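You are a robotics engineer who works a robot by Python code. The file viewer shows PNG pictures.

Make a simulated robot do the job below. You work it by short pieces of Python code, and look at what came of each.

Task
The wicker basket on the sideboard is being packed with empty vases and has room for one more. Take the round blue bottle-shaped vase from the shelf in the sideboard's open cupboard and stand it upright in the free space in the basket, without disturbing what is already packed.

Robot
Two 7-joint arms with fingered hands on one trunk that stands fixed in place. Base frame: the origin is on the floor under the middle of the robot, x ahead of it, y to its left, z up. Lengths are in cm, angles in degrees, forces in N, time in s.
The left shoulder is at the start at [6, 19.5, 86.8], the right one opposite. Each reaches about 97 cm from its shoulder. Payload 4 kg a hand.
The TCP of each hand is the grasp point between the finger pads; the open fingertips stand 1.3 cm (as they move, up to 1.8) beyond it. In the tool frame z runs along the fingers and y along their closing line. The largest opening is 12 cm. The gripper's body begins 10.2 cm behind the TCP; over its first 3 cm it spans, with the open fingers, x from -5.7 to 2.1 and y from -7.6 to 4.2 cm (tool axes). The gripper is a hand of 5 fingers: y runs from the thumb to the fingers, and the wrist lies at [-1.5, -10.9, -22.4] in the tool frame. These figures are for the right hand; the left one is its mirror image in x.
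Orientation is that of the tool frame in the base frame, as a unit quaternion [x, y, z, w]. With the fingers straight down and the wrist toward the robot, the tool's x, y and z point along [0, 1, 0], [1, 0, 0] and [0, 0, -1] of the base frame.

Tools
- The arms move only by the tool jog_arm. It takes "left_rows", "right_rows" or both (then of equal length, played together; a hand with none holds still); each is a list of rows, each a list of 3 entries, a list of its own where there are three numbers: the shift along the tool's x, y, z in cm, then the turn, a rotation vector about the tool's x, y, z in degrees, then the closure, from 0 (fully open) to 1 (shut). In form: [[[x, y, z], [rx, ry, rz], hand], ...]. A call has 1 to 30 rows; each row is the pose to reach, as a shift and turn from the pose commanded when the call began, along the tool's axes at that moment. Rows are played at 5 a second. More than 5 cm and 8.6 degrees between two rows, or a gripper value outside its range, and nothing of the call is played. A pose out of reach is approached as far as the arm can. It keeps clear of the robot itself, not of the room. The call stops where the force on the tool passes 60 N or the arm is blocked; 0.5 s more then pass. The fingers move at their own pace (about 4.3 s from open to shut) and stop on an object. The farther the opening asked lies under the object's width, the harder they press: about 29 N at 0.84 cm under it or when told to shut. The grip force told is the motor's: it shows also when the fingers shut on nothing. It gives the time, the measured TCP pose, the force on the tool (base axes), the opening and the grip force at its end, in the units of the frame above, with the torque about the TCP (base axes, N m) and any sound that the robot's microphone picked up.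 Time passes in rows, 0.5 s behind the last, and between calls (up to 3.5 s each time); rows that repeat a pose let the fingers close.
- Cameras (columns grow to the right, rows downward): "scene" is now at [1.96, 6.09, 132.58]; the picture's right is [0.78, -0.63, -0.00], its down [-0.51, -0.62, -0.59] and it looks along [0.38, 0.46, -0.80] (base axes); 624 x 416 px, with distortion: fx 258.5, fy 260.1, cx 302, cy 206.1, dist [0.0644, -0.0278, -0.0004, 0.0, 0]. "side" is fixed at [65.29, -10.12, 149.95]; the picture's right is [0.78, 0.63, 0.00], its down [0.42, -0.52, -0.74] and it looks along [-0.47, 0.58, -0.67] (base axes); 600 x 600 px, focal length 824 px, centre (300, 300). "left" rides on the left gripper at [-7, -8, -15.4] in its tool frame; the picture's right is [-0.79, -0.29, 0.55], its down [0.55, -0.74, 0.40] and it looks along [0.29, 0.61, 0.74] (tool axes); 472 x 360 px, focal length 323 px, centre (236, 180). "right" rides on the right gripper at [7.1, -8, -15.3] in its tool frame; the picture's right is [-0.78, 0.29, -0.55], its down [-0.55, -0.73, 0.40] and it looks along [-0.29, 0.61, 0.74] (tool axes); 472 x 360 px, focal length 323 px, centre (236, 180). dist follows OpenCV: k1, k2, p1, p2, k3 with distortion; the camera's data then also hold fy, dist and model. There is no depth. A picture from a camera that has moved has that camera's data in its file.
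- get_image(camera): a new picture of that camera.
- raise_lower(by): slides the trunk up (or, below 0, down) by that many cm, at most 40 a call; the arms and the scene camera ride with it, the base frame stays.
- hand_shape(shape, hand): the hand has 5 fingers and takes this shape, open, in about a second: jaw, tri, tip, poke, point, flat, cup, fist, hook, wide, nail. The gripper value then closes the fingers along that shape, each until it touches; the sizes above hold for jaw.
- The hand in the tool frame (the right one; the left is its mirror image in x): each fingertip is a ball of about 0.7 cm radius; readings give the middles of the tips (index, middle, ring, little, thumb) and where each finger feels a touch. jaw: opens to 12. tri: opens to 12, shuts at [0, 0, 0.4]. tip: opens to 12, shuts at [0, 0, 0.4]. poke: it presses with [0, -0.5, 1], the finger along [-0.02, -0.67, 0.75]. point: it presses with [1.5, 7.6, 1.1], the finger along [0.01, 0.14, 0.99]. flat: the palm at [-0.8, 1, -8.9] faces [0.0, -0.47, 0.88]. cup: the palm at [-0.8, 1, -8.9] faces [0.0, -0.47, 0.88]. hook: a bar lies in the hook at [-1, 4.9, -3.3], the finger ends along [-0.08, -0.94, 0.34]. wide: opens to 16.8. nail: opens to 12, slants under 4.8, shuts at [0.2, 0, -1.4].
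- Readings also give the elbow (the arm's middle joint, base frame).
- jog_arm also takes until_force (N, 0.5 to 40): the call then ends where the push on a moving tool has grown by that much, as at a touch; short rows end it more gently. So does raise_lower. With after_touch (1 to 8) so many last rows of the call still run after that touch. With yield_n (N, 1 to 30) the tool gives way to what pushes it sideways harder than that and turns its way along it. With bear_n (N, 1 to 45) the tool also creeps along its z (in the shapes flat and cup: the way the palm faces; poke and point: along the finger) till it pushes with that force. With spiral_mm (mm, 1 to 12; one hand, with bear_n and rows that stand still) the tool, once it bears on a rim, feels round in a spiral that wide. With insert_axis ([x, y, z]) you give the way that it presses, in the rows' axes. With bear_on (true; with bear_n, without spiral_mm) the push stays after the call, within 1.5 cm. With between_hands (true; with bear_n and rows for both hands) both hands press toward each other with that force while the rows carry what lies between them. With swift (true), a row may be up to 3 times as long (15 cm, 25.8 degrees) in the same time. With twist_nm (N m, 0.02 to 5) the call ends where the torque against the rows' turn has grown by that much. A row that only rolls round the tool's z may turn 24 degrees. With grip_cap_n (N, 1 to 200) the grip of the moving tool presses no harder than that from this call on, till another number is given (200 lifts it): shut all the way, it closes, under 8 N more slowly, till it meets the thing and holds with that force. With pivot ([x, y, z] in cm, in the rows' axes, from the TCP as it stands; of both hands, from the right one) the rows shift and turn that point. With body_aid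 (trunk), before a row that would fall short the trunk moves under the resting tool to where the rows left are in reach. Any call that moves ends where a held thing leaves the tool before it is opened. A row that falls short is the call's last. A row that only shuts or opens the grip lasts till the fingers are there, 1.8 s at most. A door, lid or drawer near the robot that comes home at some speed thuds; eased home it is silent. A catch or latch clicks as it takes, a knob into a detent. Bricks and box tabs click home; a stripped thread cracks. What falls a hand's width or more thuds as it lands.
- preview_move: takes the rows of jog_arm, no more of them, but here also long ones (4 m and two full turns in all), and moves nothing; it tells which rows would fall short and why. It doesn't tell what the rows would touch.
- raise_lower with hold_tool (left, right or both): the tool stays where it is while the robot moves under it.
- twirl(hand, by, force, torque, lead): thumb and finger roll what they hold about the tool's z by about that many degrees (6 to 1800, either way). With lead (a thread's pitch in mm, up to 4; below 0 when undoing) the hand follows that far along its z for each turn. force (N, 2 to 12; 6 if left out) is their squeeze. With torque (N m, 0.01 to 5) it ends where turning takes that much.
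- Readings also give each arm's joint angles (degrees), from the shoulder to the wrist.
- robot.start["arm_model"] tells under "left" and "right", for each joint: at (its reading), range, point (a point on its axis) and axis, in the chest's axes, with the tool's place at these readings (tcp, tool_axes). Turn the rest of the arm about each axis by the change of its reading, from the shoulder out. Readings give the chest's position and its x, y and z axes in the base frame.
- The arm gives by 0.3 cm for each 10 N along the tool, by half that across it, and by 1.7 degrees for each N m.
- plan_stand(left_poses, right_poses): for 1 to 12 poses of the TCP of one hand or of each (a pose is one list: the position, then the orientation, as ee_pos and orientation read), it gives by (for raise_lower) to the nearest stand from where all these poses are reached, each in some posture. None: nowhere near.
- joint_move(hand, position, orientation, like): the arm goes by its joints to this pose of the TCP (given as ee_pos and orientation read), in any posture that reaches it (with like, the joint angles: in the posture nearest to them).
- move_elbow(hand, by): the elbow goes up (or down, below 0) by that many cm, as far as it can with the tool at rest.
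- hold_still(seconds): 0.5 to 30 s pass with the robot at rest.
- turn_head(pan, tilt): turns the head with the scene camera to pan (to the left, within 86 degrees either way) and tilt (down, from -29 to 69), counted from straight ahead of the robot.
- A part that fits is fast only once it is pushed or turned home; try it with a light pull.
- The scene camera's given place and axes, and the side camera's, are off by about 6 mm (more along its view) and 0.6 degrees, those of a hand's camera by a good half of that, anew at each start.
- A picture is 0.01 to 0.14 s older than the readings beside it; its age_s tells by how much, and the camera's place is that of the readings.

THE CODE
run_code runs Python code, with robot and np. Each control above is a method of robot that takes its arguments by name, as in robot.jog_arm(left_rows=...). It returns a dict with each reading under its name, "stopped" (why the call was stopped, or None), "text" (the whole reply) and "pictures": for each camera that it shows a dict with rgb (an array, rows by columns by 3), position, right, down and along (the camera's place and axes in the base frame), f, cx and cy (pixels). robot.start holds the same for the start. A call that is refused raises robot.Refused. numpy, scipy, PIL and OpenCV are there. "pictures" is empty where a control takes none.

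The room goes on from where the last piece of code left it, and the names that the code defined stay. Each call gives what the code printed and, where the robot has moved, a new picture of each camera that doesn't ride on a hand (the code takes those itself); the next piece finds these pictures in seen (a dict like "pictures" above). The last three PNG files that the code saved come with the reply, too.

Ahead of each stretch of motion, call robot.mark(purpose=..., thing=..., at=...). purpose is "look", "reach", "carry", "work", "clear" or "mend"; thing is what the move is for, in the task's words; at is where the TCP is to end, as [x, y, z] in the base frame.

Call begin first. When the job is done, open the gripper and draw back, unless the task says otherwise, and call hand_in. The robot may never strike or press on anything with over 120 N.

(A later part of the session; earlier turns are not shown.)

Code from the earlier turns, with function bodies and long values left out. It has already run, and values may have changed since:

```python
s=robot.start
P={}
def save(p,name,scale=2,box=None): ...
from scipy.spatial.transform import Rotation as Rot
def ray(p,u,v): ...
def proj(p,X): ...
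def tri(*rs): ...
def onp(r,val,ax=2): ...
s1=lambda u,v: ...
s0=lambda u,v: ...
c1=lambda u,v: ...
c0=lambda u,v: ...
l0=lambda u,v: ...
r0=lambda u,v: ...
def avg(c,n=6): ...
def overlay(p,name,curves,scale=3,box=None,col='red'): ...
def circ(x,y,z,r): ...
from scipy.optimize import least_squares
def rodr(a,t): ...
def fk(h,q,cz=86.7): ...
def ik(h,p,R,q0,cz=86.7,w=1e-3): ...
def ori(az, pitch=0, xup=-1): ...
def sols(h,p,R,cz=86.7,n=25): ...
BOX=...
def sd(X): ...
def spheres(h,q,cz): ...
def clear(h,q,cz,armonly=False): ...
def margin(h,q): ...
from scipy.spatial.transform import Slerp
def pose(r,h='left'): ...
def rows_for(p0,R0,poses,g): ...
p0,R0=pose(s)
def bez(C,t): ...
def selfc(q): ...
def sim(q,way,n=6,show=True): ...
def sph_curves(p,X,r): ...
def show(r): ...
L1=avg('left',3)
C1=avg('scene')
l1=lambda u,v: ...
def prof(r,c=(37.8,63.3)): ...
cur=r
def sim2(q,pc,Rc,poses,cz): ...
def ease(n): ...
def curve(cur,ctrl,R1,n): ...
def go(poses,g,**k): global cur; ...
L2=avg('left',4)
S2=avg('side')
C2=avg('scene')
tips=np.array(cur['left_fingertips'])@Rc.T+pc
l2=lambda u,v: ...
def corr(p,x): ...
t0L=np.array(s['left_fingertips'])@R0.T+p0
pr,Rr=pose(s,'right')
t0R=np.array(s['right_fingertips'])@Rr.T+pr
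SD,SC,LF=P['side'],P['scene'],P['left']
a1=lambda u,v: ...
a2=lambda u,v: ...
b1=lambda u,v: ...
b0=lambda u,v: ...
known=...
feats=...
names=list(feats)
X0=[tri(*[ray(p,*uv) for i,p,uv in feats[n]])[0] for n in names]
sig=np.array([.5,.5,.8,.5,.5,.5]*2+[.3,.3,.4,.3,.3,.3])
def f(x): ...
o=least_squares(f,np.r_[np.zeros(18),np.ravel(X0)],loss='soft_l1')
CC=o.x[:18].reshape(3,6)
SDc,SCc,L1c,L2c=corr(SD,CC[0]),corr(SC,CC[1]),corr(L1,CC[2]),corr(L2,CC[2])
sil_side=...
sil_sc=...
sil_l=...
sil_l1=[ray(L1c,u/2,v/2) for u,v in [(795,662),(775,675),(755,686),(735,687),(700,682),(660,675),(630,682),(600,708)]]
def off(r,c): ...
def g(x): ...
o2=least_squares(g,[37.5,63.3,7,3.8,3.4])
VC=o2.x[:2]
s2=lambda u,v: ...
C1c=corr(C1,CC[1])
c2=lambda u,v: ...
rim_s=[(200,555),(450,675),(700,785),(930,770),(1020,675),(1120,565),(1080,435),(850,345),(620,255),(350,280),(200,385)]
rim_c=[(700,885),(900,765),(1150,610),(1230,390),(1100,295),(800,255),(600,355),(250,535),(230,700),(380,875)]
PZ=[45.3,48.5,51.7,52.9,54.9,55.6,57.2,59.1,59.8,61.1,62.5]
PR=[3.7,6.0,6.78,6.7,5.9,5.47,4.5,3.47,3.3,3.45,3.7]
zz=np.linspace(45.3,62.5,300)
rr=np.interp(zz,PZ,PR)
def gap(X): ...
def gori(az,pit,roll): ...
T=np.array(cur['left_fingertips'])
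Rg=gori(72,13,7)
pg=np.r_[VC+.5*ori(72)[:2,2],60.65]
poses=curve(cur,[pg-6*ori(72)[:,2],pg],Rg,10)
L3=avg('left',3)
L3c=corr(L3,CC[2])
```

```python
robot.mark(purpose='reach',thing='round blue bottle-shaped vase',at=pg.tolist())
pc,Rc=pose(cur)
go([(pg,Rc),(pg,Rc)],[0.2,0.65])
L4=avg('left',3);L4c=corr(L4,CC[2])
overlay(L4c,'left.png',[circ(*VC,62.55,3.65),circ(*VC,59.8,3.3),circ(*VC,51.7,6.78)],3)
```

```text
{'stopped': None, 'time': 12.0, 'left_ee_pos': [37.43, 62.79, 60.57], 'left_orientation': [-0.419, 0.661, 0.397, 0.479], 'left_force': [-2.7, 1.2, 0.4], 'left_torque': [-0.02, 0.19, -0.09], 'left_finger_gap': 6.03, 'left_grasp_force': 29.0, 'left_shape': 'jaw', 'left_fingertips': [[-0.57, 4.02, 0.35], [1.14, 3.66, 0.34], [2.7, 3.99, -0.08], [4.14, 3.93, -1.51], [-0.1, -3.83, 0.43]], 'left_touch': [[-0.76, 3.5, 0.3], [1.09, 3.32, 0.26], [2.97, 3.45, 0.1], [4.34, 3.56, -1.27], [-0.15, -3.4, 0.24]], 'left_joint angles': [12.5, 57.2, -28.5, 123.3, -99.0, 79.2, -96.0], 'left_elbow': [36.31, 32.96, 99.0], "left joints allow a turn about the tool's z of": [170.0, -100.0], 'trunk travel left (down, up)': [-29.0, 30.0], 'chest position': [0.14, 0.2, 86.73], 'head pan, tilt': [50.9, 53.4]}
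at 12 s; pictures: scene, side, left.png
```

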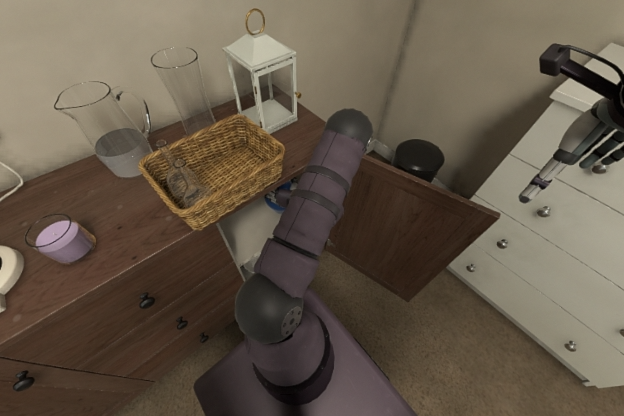

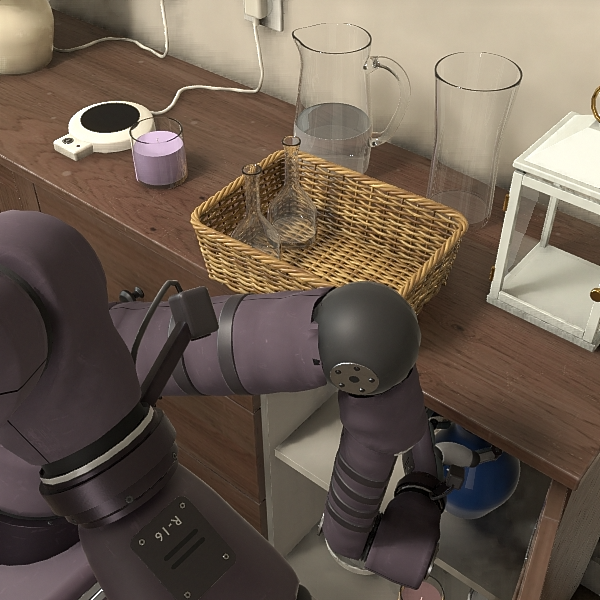

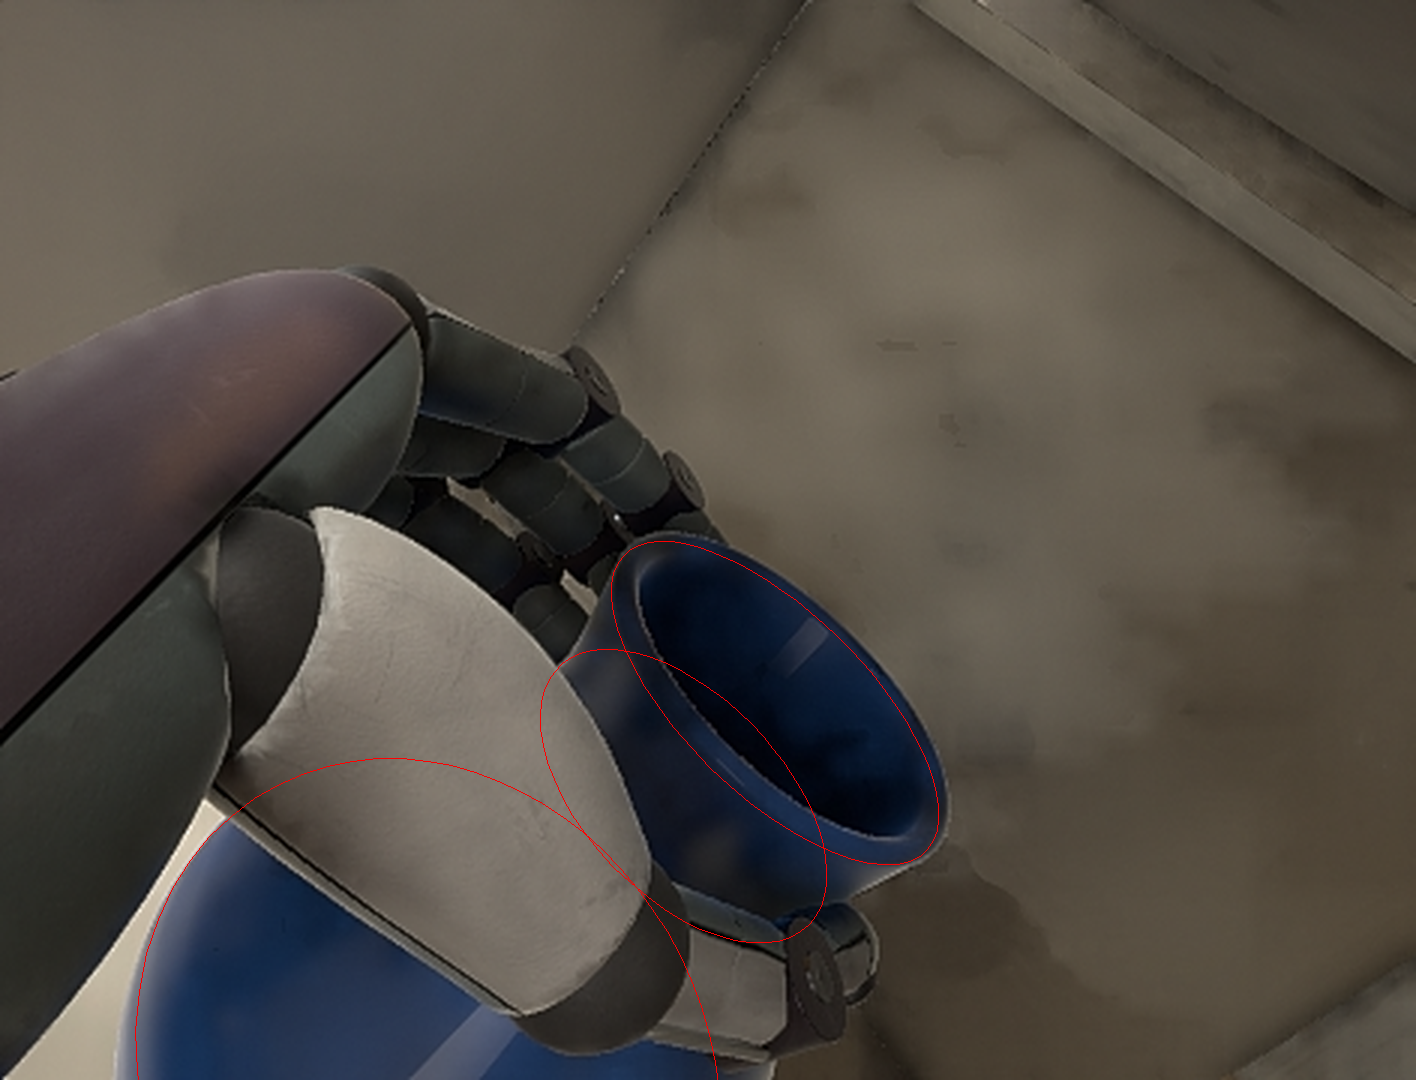

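```python
pG,RG=pose(cur)
def vase_curves(p,R):
    return [(c-pG)@RG@R.T+p for c in [circ(*VC,62.55,3.65),circ(*VC,59.8,3.3),circ(*VC,51.7,6.78),circ(*VC,44.9,5)]]
tgt=pG+[0.1,-4,2.0]
robot.mark(purpose='carry',thing='round blue bottle-shaped vase',at=tgt.tolist())
go(curve(cur,[pG+[0,0,2],pG+[0,-.5,2],tgt],RG,7),0.65)
L5=avg('left',3);overlay(corr(L5,CC[2]),'left.png',vase_curves(*pose(cur)),3)
```

```text
{'stopped': None, 'time': 13.9, 'left_ee_pos': [37.49, 58.79, 62.71], 'left_orientation': [-0.419, 0.659, 0.398, 0.482], 'left_force': [-0.3, 0.3, -7.1], 'left_torque': [-0.03, -0.03, -0.02], 'left_finger_gap': 5.82, 'left_grasp_force': 29.1, 'left_shape': 'jaw', 'left_fingertips': [[-0.46, 3.91, 0.59], [1.23, 3.66, 0.34], [2.82, 3.92, -0.02], [4.28, 3.74, -1.55], [0.17, -3.75, 0.43]], 'left_touch': [[-0.49, 3.42, 0.42], [1.07, 3.17, 0.32], [2.88, 3.39, 0.17], [4.41, 3.37, -1.34], [0.14, -3.45, 0.41]], 'left_joint angles': [7.8, 54.6, -26.3, 128.4, -94.5, 82.0, -94.9], 'left_elbow': [36.16, 31.2, 101.44], "left joints allow a turn about the tool's z of": [170.0, -110.0], 'trunk travel left (down, up)': [-29.0, 30.0], 'chest position': [0.16, 0.22, 86.72], 'head pan, tilt': [50.9, 53.4]}
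at 14 s; pictures: scene, side, left.png
```

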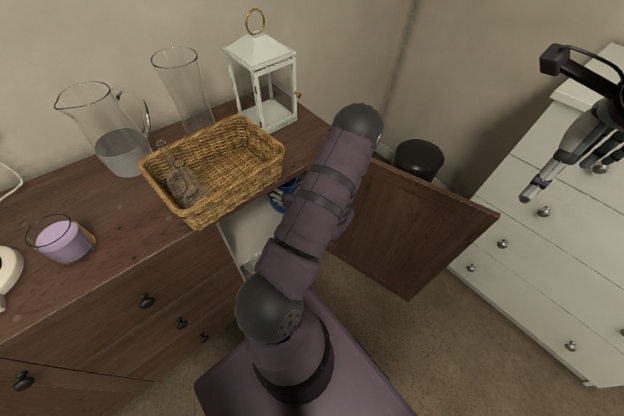

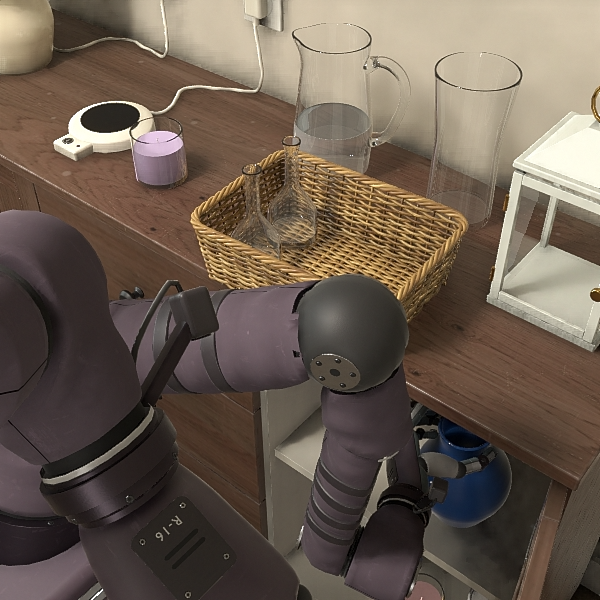

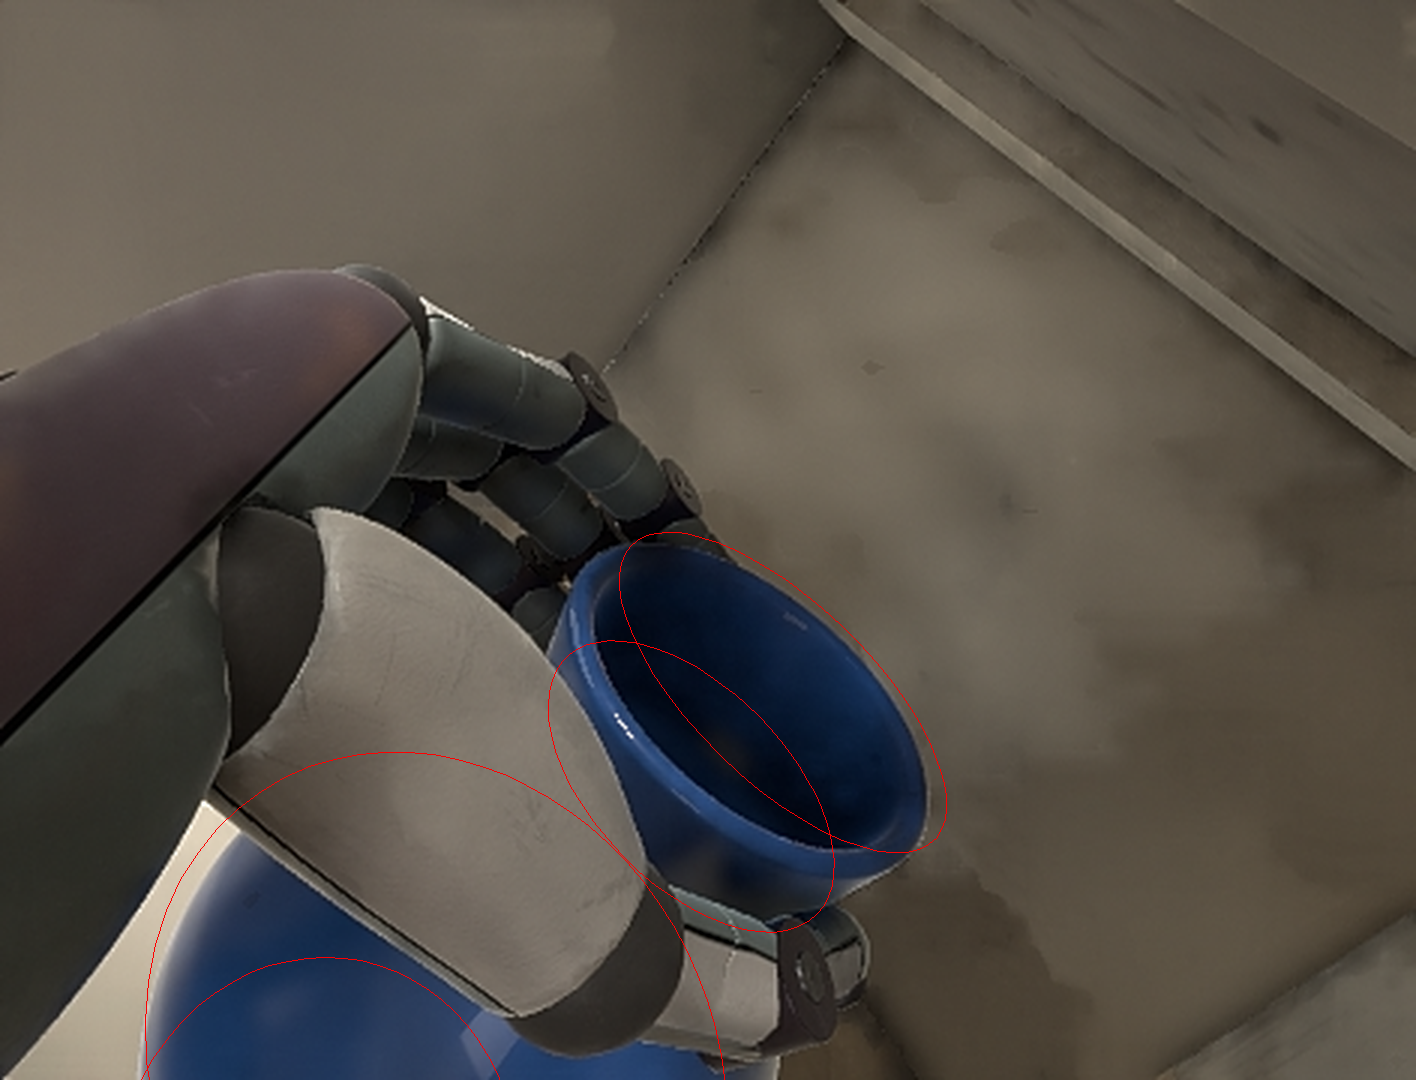

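```python
S5=avg('side');C5=avg('scene');cur5=cur
overlay(corr(S5,CC[0]),'a.png',vase_curves(*pose(cur)),8,(390,400,540,550)); overlay(corr(C5,CC[1]),'b.png',vase_curves(*pose(cur)),14,(245,160,320,230))
```

```text
at 14 s; pictures: a.png, b.png
```

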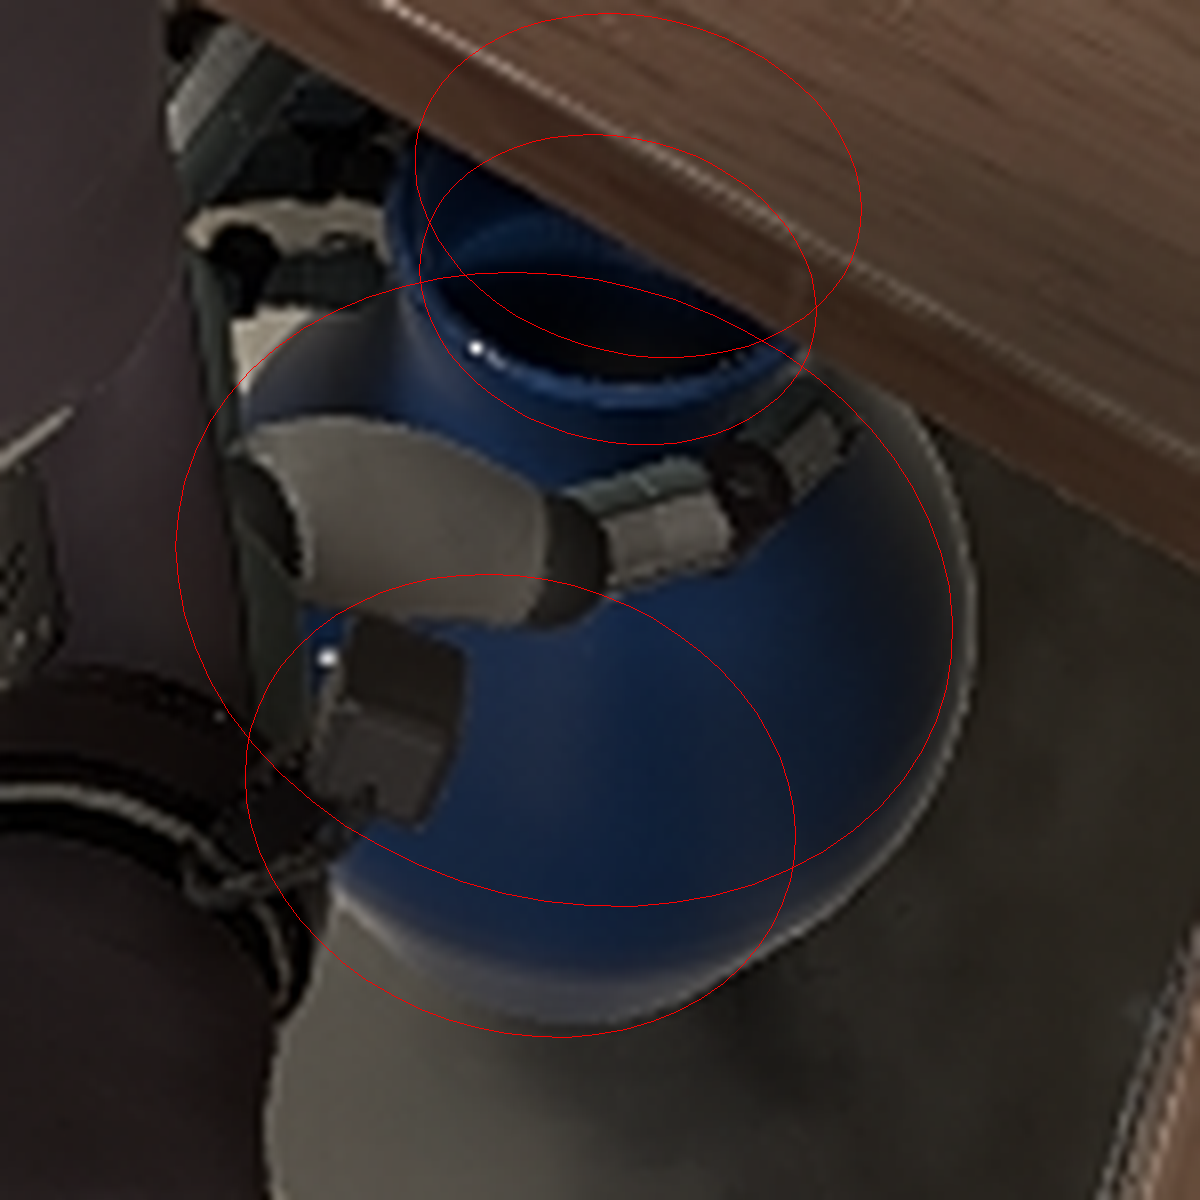

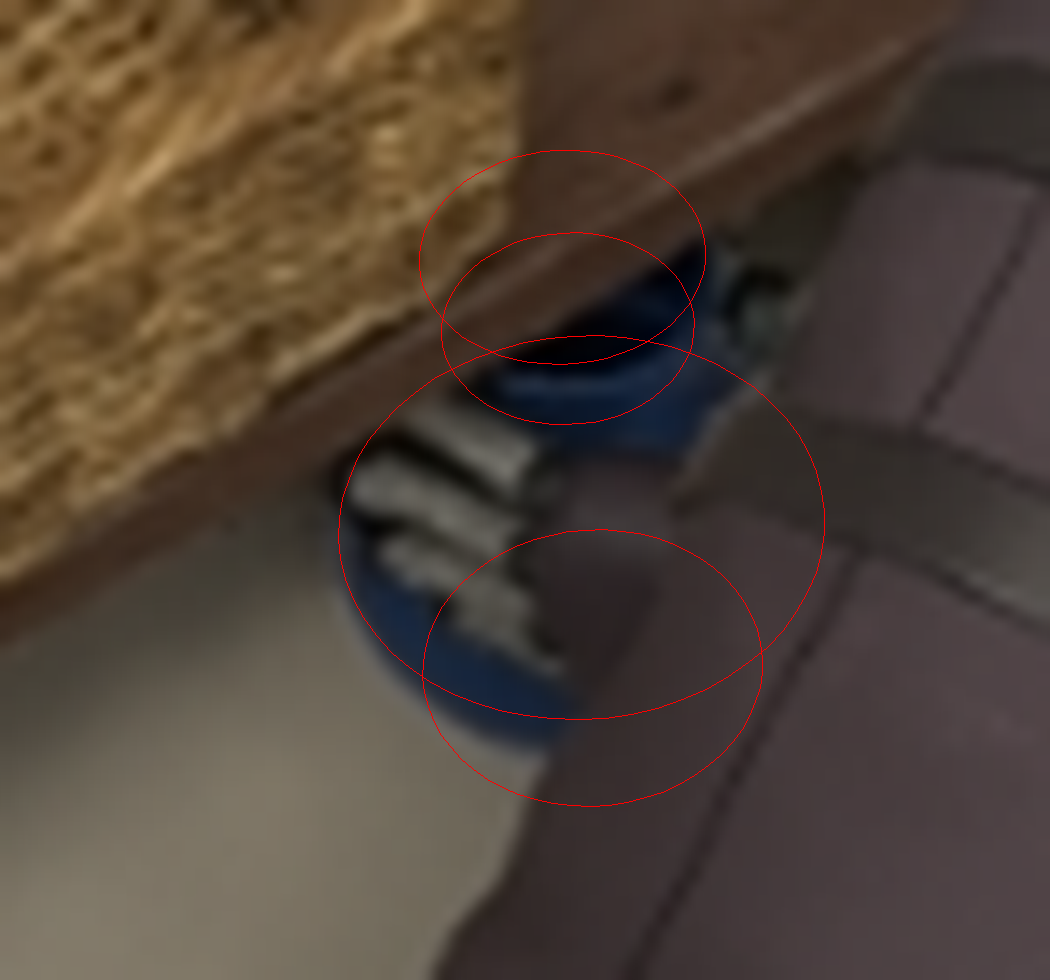

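```python
def fitlip(p,pts,c0,rad=3.7,extra=[]):
    rs=[ray(p,u/3,v/3) for u,v in pts]
    t=np.linspace(0,2*np.pi,1500);C=np.stack([np.cos(t),np.sin(t),0*t],1)
    def f(x):
        Rv=Rot.from_rotvec([x[3],x[4],0]).as_matrix();X=(rad-.25)*C@Rv.T+x[:3]
        return [np.linalg.norm(np.cross(X-o,d),axis=1).min()-.25 for o,d in rs+extra]
    o=least_squares(f,np.r_[c0,0.1,0],diff_step=None,x_scale=[1,1,1,.2,.2]);n=Rot.from_rotvec([*o.x[3:],0]).apply([0,0,1])
    return o.x[:3],n,np.degrees(np.arccos(n[2])),np.abs(o.fun).max()
pts4=[(665,534),(630,543),(612,575),(618,640),(660,715),(730,790),(810,845),(890,866),(930,850),(949,805),(935,745),(880,665),(810,598),(730,548)]
pts5=[(640,545),(600,553),(572,590),(568,630),(590,700),(640,770),(700,826),(780,868),(850,878),(900,862),(928,820),(928,775),(900,705),(850,645),(780,588),(700,552)]
print(fitlip(L4c,pts4,[37.3,62.4,62.4]));f5=fitlip(corr(L5,CC[2]),pts5,[37.2,57.8,64.3]);print(f5)
# tilt from the belly's outline in the side and scene pictures
S5c,C5c=corr(S5,CC[0]),corr(C5,CC[1])
def sil_res(rs,top,n,H,Rr):
    out=[]
    for o,d in rs:
        t=(top-8*n-o)@d+np.linspace(-14,14,500);X=o+t[:,None]*d-top;h=X@n;rho=np.linalg.norm(X-h[:,None]*n,axis=1)
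        out.append(np.maximum(np.maximum(rho-np.interp(h,H,Rr),H[0]-h),h-H[-1]).min())
    return np.array(out)
def mk(x): return np.array([x[0],x[0]+1.5]+PZ[1:])-62.5,np.array([x[1],x[2],x[3]]+PR[2:])
base_r=sil_side+sil_sc+sil_l+sil_l1+[ray(L2c,467/3,1020/3),ray(L2c,477/3,1075/3),ray(L2c,475/3,975/3)]
ob=least_squares(lambda x:np.r_[sil_res(base_r,np.r_[VC,62.5],np.array([0,0,1.]),*mk(x)),(x[0]-45.2)*.3],[45,4.8,5.5,6.2],loss='soft_l1',f_scale=.2);print(ob.x,ob.fun.round(2));VH,VR=mk(ob.x)
rs=[ray(S5c,390+u/8,400+v/8) for u,v in [(910,410),(960,510),(978,620),(950,760),(870,885),(750,970),(600,1025),(480,1008),(385,950),(335,895),(260,385),(320,325)]]+[ray(C5c,245+u/14,160+v/14) for u,v in [(335,560),(375,655),(450,722),(530,752)]]
def f(x): n=Rot.from_rotvec([x[0],x[1],0]).apply([0,0,1]);return sil_res(rs,f5[0],n,VH,VR)
o=least_squares(f,[.1,0],loss='soft_l1',f_scale=.2);print(np.degrees(o.x),o.fun.round(2))
```

```text
(array([37.35, 62.22, 62.46]), array([ 0.  , -0.09,  1.  ]), np.float64(5.403836211052129), np.float64(0.17186918825891911))
(array([37.3 , 57.85, 64.24]), array([-0.04, -0.09,  1.  ]), np.float64(5.505924168474455), np.float64(0.048411771754032495))
[ 45.38   7.61 -48.07   6.05] [-0.31 -0.26 -0.09  0.05  0.01 -0.03 -0.04 -0.05 -0.03 -0.03 -0.02 -0.02  0.01  0.03 -0.04  0.    0.01 -0.04 -0.05 -0.03 -0.05 -0.04 -0.01 -0.05
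 -0.05 -0.19  0.05  0.01  0.04 -0.05 -0.08 -0.11  0.02 -0.03 -0.03 -0.06 -0.11 -0.15 -0.23 -0.02 -0.13 -0.09 -0.24 -0.33 -0.1  -0.07  0.   -0.02
 -0.01 -0.03  0.05]
[ 4.42 -2.65] [-0.15 -0.13 -0.01  0.   -0.02 -0.06 -0.02 -0.04 -0.07 -0.04 -0.12 -0.26  0.36 -0.02 -0.02 -0.08]
at 14 s; pictures: none, as the robot has not moved
```

```python
VH=np.array([45.2]+PZ[1:])-62.5;VR=np.array([5.0,6.1]+PR[2:])
pc,Rc=pose(cur)
Rlev=Rot.from_rotvec(np.radians([-4.2,2.3,0])).as_matrix()@Rc
yaw=lambda a,R:Rot.from_euler('z',a,degrees=True).as_matrix()@R
for up in (18,24,29):
  for a in (35,45):
    way=[(np.array([37.8,48,62.9]),Rc),(np.array([38.5,36,64.]),yaw(8,Rlev)),(np.array([37,37.5,102.-up]),yaw(18,Rlev)),(np.array([33,42,108.5-up]),yaw(25,Rlev)),(np.array([19.4,56.2,109-up]),yaw(a,Rlev)),(np.array([19.4,56.2,96-up]),yaw(a,Rlev))]
    print(up,a,robot.preview_move(left_rows=rows_for(pc,Rc,way,.65))['text'].split('\n')[0])
    sim2(np.array(cur['left_joint angles']),pc,Rc,way,86.7)
```

```text
18 35 every row is in reach
[37.8 48.  62.9] [ -1.  57. -16. 132. -80.  88. -91.] 0.0 [ 37.  26. 102.] (6.2, 'rwall', 3) 13.9
[38.5 36.  64. ] [ -8.  58.  -2. 125. -56.  95. -96.] 0.0 [ 38.  21. 103.] (8.7, 'door', 3) 9.2
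[37.  37.5 84. ] [ -16.   29.   -5.  128.  -45.  112. -112.] 0.0 [ 26.  24. 116.] (4.9, 'bfront', 0) 7.0
[33.  42.  90.5] [ -37.   21.  -33.  130.  -44.  112. -124.] 0.0 [ 20.  23. 119.] (1.8, 'bfront', 0) 8.0
[19.4 56.2 91. ] [ -27.   -0.  -48.  141.  -66.  112. -126.] 0.1 [  9.  33. 119.] (-1.7, 'bfront', 9) 23.3
[19.4 56.2 78. ] [ -12.   28.  -44.  142.  -61.   84. -115.] 0.0 [ 25.  28. 115.] (-4.0, 'bfront', 10) 15.0
18 45 every row is in reach
[37.8 48.  62.9] [ -1.  57. -16. 132. -80.  88. -91.] 0.0 [ 37.  26. 102.] (6.2, 'rwall', 3) 13.9
[38.5 36.  64. ] [ -8.  58.  -2. 125. -56.  95. -96.] 0.0 [ 38.  21. 103.] (8.7, 'door', 3) 9.2
[37.  37.5 84. ] [ -16.   29.   -5.  128.  -45.  112. -112.] 0.0 [ 26.  24. 116.] (4.9, 'bfront', 0) 7.0
[33.  42.  90.5] [ -37.   21.  -33.  130.  -44.  112. -124.] 0.0 [ 20.  23. 119.] (1.8, 'bfront', 0) 8.0
[19.4 56.2 91. ] [ -24.    8.  -49.  133.  -57.  111. -127.] 0.0 [ 14.  31. 119.] (-1.7, 'bfront', 9) 20.9
[19.4 56.2 78. ] [  -9.   31.  -43.  133.  -51.   87. -119.] 0.0 [ 27.  29. 114.] (-4.7, 'bfront', 11) 14.2
24 35 every row is in reach
[37.8 48.  62.9] [ -1.  57. -16. 132. -80.  88. -91.] 0.0 [ 37.  26. 102.] (6.2, 'rwall', 3) 13.9
[38.5 36.  64. ] [ -8.  58.  -2. 125. -56.  95. -96.] 0.0 [ 38.  21. 103.] (8.7, 'door', 3) 9.2
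[37.  37.5 78. ] [ -11.   37.   -2.  128.  -46.  107. -106.] 0.0 [ 30.  24. 113.] (4.9, 'bfront', 0) 8.3
[33.  42.  84.5] [  -9.   24.   -5.  131.  -45.  112. -112.] 0.0 [ 24.  28. 116.] (1.2, 'bfront', 0) 10.3
[19.4 56.2 85. ] [   6.    9.  -19.  143.  -65.  104. -118.] 0.0 [ 15.  33. 118.] (-5.1, 'bfront', 10) 22.4
[19.4 56.2 72. ] [  14.   31.  -19.  140.  -66.   88. -104.] 0.0 [ 26.  35. 111.] (-2.4, 'bright', 12) 20.2
24 45 every row is in reach
[37.8 48.  62.9] [ -1.  57. -16. 132. -80.  88. -91.] 0.0 [ 37.  26. 102.] (6.2, 'rwall', 3) 13.9
[38.5 36.  64. ] [ -8.  58.  -2. 125. -56.  95. -96.] 0.0 [ 38.  21. 103.] (8.7, 'door', 3) 9.2
[37.  37.5 78. ] [ -11.   37.   -2.  128.  -46.  107. -106.] 0.0 [ 30.  24. 113.] (4.9, 'bfront', 0) 8.3
[33.  42.  84.5] [  -9.   24.   -5.  131.  -45.  112. -112.] 0.0 [ 24.  28. 116.] (1.2, 'bfront', 0) 10.3
[19.4 56.2 85. ] [   8.   13.  -19.  134.  -57.  106. -119.] 0.0 [ 17.  34. 117.] (-5.2, 'bfront', 10) 21.8
[19.4 56.2 72. ] [  15.   34.  -19.  131.  -56.   90. -108.] 0.0 [ 27.  35. 110.] (-1.5, 'ceil', 10) 20.3
29 35 every row is in reach
[37.8 48.  62.9] [ -1.  57. -16. 132. -80.  88. -91.] 0.0 [ 37.  26. 102.] (6.2, 'rwall', 3) 13.9
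[38.5 36.  64. ] [ -8.  58.  -2. 125. -56.  95. -96.] 0.0 [ 38.  21. 103.] (8.7, 'door', 3) 9.2
[37.  37.5 73. ] [  -9.   44.   -2.  126.  -47.  102. -103.] 0.0 [ 33.  23. 109.] (7.1, 'bfront', 0) 8.6
[33.  42.  79.5] [  -7.   31.   -5.  131.  -46.  106. -107.] 0.0 [ 27.  27. 114.] (1.2, 'bfront', 0) 11.0
[19.4 56.2 80. ] [   9.   17.  -19.  143.  -65.   97. -112.] 0.0 [ 19.  34. 116.] (-5.1, 'bfront', 10) 21.8
[19.4 56.2 67. ] [  17.   40.  -18.  136.  -66.   84. -100.] 0.0 [ 30.  36. 107.] (-2.2, 'top', 12) 20.7
29 45 every row is in reach
[37.8 48.  62.9] [ -1.  57. -16. 132. -80.  88. -91.] 0.0 [ 37.  26. 102.] (6.2, 'rwall', 3) 13.9
[38.5 36.  64. ] [ -8.  58.  -2. 125. -56.  95. -96.] 0.0 [ 38.  21. 103.] (8.7, 'door', 3) 9.2
[37.  37.5 73. ] [  -9.   44.   -2.  126.  -47.  102. -103.] 0.0 [ 33.  23. 109.] (7.1, 'bfront', 0) 8.6
[33.  42.  79.5] [  -7.   31.   -5.  131.  -46.  106. -107.] 0.0 [ 27.  27. 114.] (1.2, 'bfront', 0) 11.0
[19.4 56.2 80. ] [  10.   21.  -19.  134.  -56.   99. -114.] 0.0 [ 21.  34. 115.] (-5.2, 'bfront', 10) 21.3
[19.4 56.2 67. ] [  18.   42.  -18.  128.  -56.   86. -105.] 0.0 [ 30.  36. 106.] (-3.5, 'ceil', 12) 21.1
at 14 s; pictures: scene, side
```

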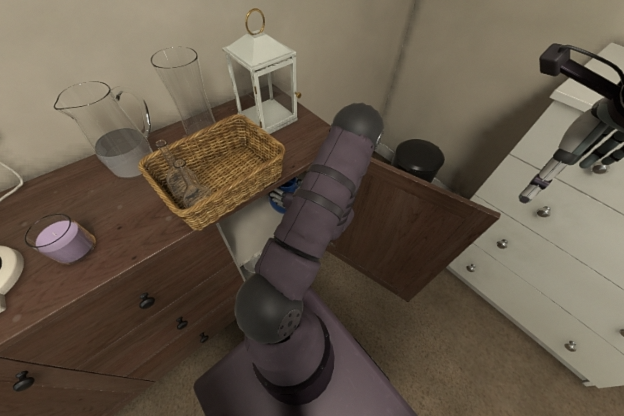

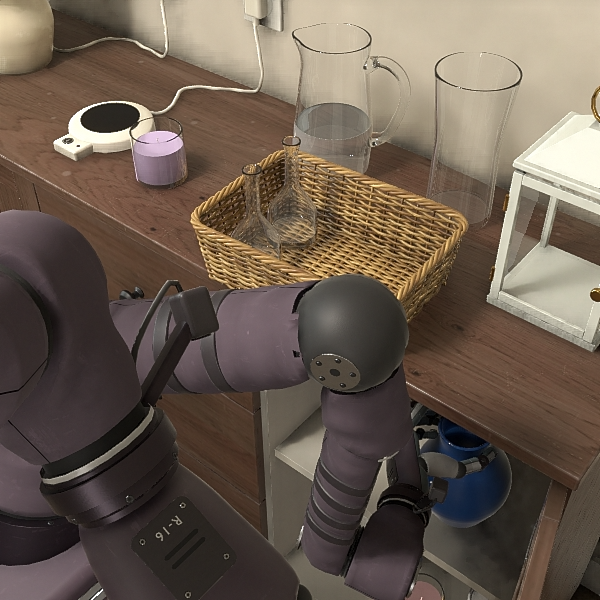

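```python
tgt=np.array([38.5,36,64.5]);Rt=yaw(8,Rlev)
robot.mark(purpose='carry',thing='round blue bottle-shaped vase',at=tgt.tolist())
pc,Rc=pose(cur);sl=Slerp([0,1],Rot.from_matrix([Rc,Rt]))
poses=[(bez([pc,[37.8,44,62.8],tgt],t),sl(min(1,t**1.5)).as_matrix()) for t in ease(14)]
go(poses,0.65)
L6=avg('left',3);overlay(corr(L6,CC[2]),'left.png',vase_curves(*pose(cur)),3)
```

```text
{'stopped': None, 'time': 17.0, 'left_ee_pos': [38.44, 35.85, 64.41], 'left_orientation': [-0.472, 0.653, 0.412, 0.425], 'left_force': [-0.4, -1.3, -6.7], 'left_torque': [0.05, 0.0, 0.02], 'left_finger_gap': 5.84, 'left_grasp_force': 29.3, 'left_shape': 'jaw', 'left_fingertips': [[-0.46, 3.91, 0.59], [1.23, 3.66, 0.34], [2.82, 3.92, -0.02], [4.28, 3.74, -1.55], [0.17, -3.75, 0.43]], 'left_touch': [[-0.46, 3.49, 0.4], [1.15, 3.2, 0.33], [2.93, 3.39, 0.09], [4.38, 3.29, -1.36], [0.09, -3.37, 0.43]], 'left_joint angles': [-8.8, 57.2, -2.6, 126.3, -55.5, 95.1, -96.2], 'left_elbow': [37.26, 20.68, 103.31], "left joints allow a turn about the tool's z of": [100.0, -80.0], 'trunk travel left (down, up)': [-29.0, 30.0], 'chest position': [0.17, 0.16, 86.74], 'head pan, tilt': [50.9, 53.4]}
at 17 s; pictures: scene, side, left.png
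```

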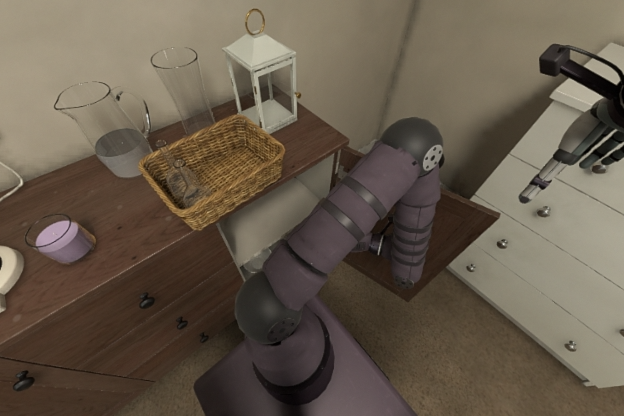

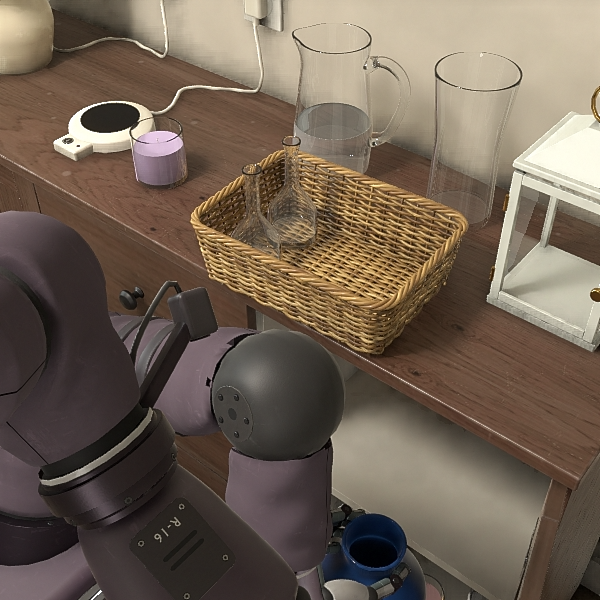

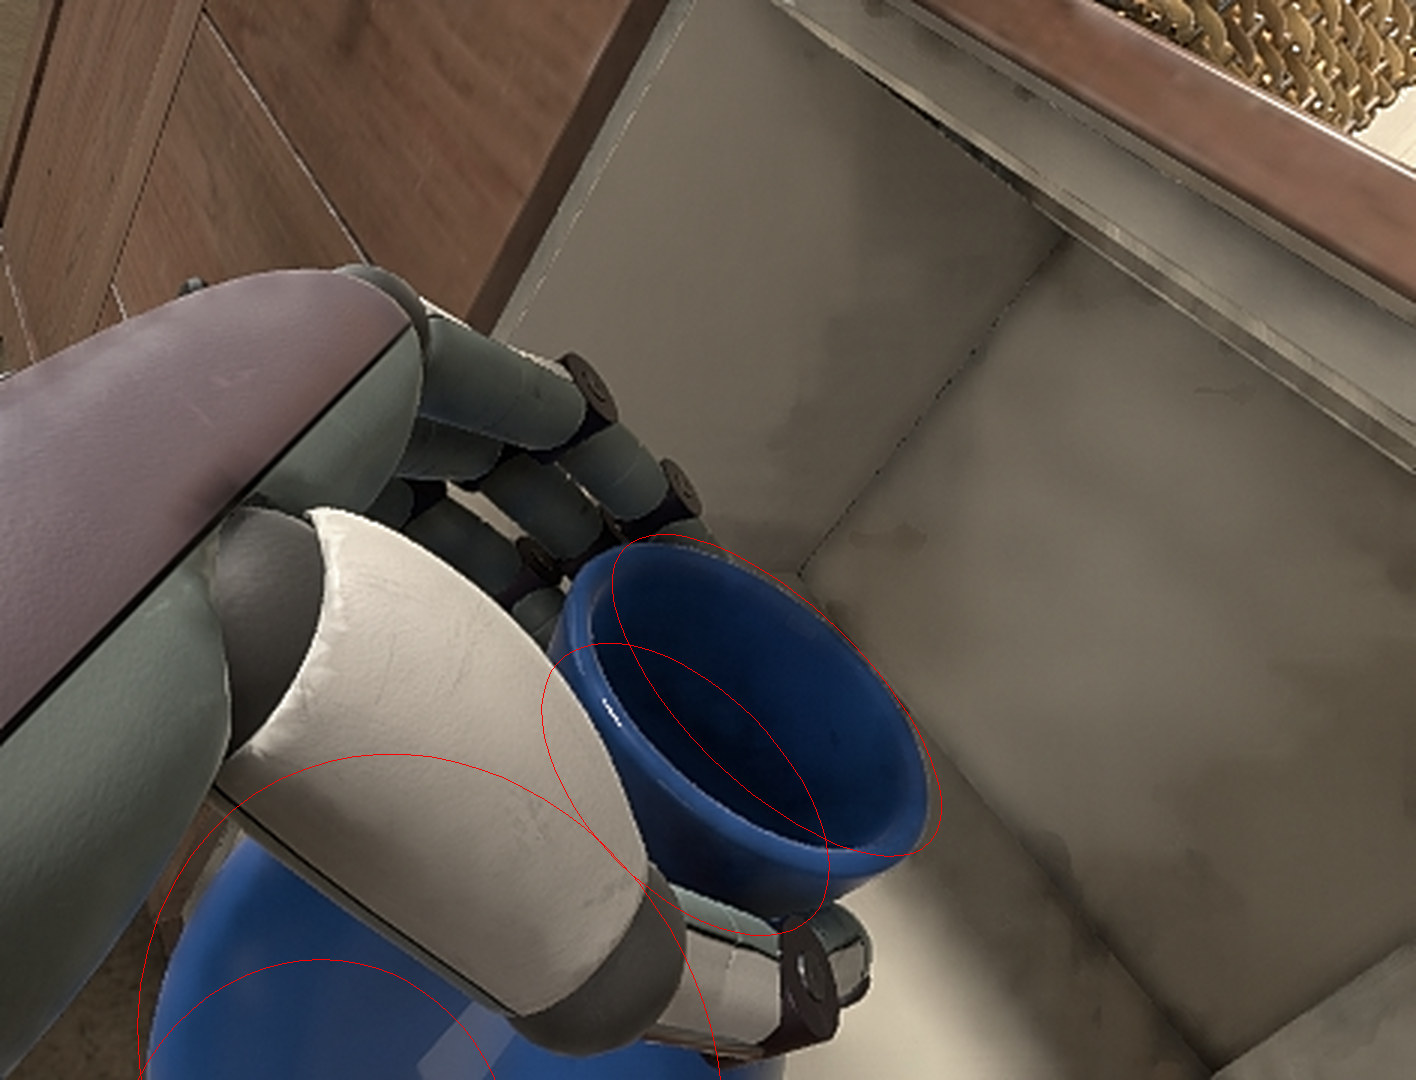

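```python
pc,Rc=pose(cur)
robot.mark(purpose='carry',thing='round blue bottle-shaped vase',at=(pc+[0,0,29]).tolist())
cur=robot.raise_lower(by=29);show(cur)
p5,R5=pose(cur5);topT=R5.T@(f5[0]-p5);nT=R5.T@np.array([-.043,-.082,.9957])
def vase_curves(p,R):
    n=R@nT;top=p+R@topT;a=np.cross(n,[1,0,0]);a/=np.linalg.norm(a);b=np.cross(n,a);t=np.linspace(0,2*np.pi,60)[:,None]
    return [top+h*n+r*(np.cos(t)*a+np.sin(t)*b) for h,r in [(0,3.7),(-10.8,6.78),(-17.3,5)]]
L7=avg('left',3);overlay(corr(L7,CC[2]),'left.png',vase_curves(*pose(cur))+[[[7.16,50.93,95.73]],[[6.72,58.88,95.71]],circ(19.6,55.7,89.3,6.8)],3)
```

```text
{'stopped': None, 'time': 21.1, 'left_ee_pos': [38.48, 35.94, 93.43], 'left_orientation': [-0.472, 0.653, 0.411, 0.425], 'left_force': [-0.4, 0.6, -7.4], 'left_torque': [0.01, 0.01, -0.02], 'left_finger_gap': 5.82, 'left_grasp_force': 28.5, 'left_shape': 'jaw', 'left_fingertips': [[-0.59, 3.89, 0.56], [1.26, 3.67, 0.51], [2.82, 3.92, -0.02], [4.26, 3.6, -1.44], [0.03, -3.83, 0.43]], 'left_touch': [[-0.59, 3.47, 0.42], [1.12, 3.17, 0.34], [3.04, 3.41, 0.18], [4.37, 3.15, -1.29], [0.18, -3.45, 0.45]], 'left_joint angles': [-8.1, 57.1, -2.0, 126.4, -55.8, 95.4, -95.9], 'left_elbow': [37.26, 20.95, 132.4], 'trunk travel left (down, up)': [-58.0, 1.0], 'chest position': [0.25, -0.05, 115.73], 'head pan, tilt': [50.9, 53.4]}
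at 21 s; pictures: scene, side, left.png
```

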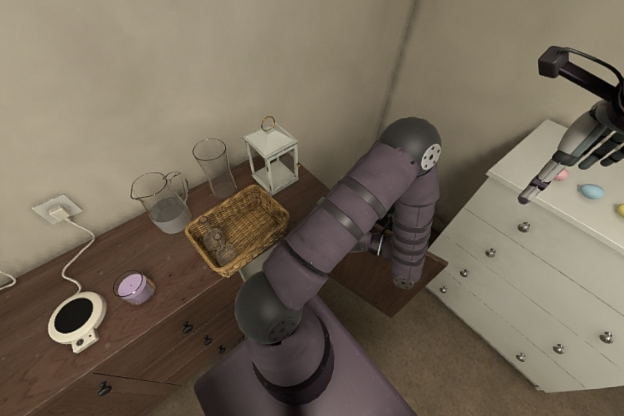

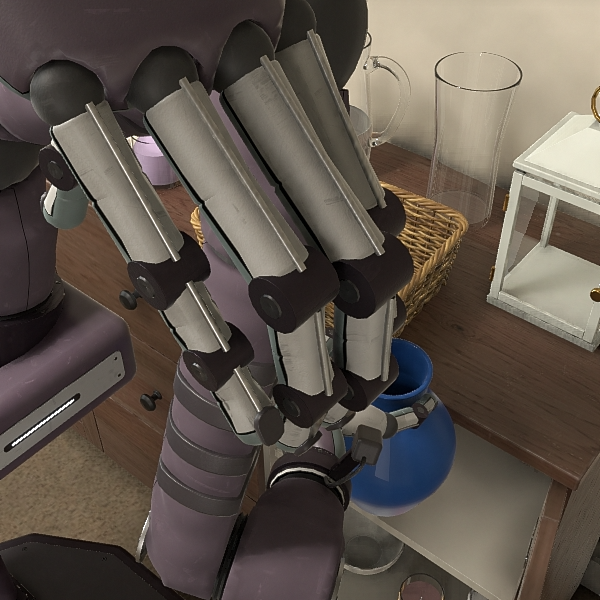

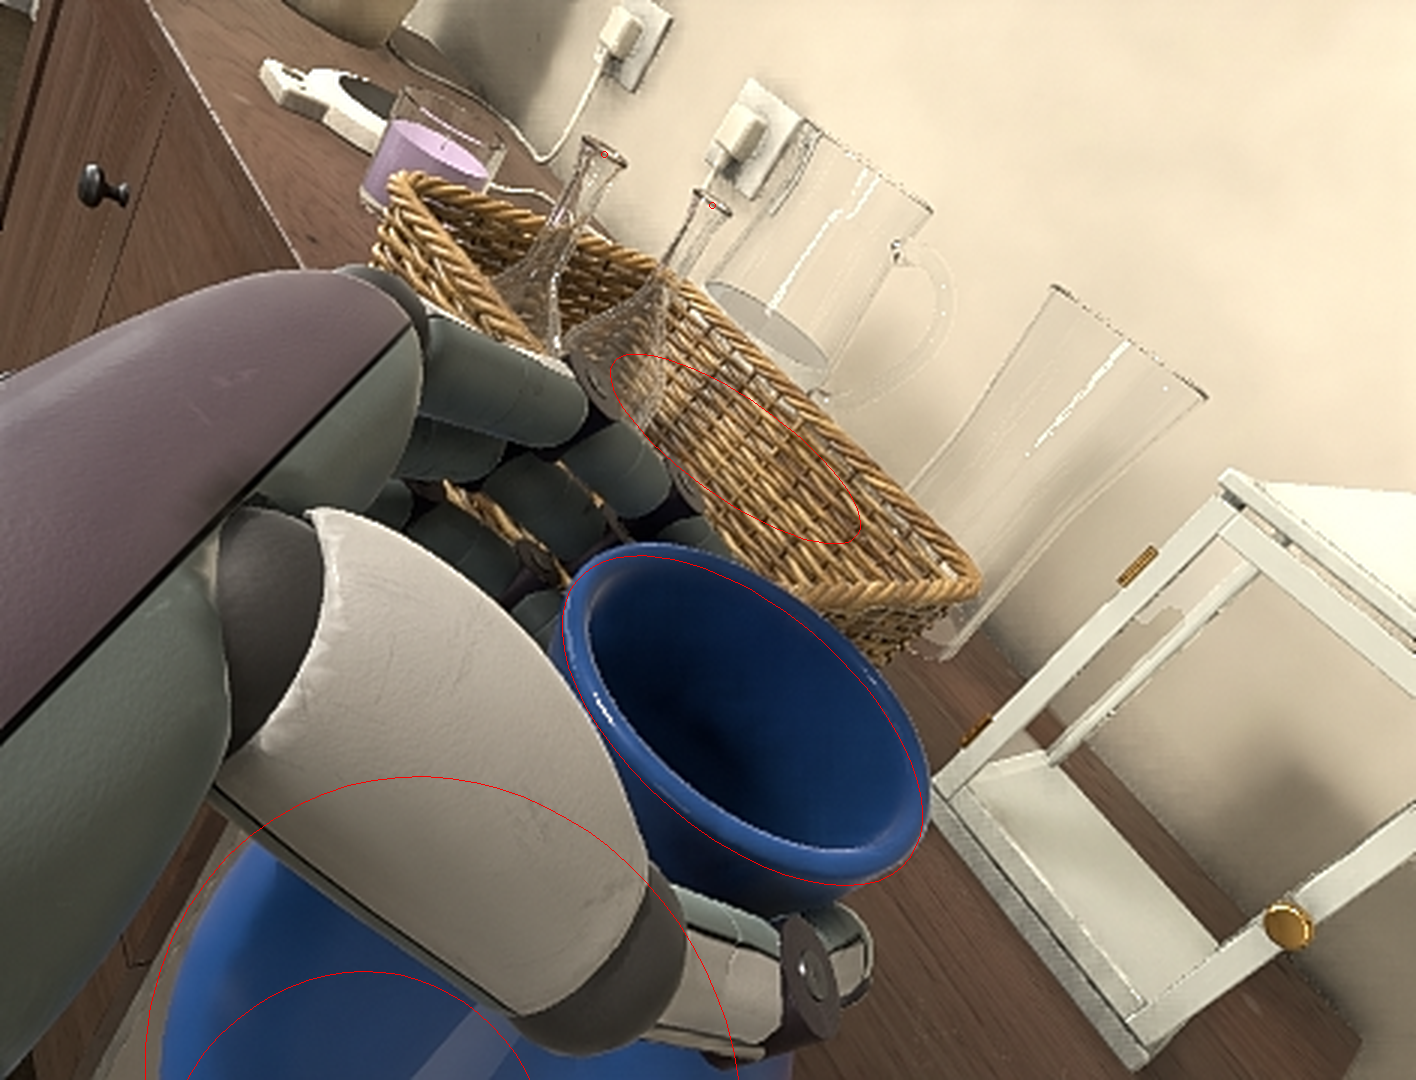

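```python
S7=avg('side');S7c=corr(S7,CC[0]);L7c=corr(L7,CC[2]);cur7=cur
overlay(S7c,'a.png',vase_curves(*pose(cur)),6,(300,325,490,530))
save(L7,'b.png',6,(40,170,330,360))
```

```text
at 21 s; pictures: a.png, b.png
```

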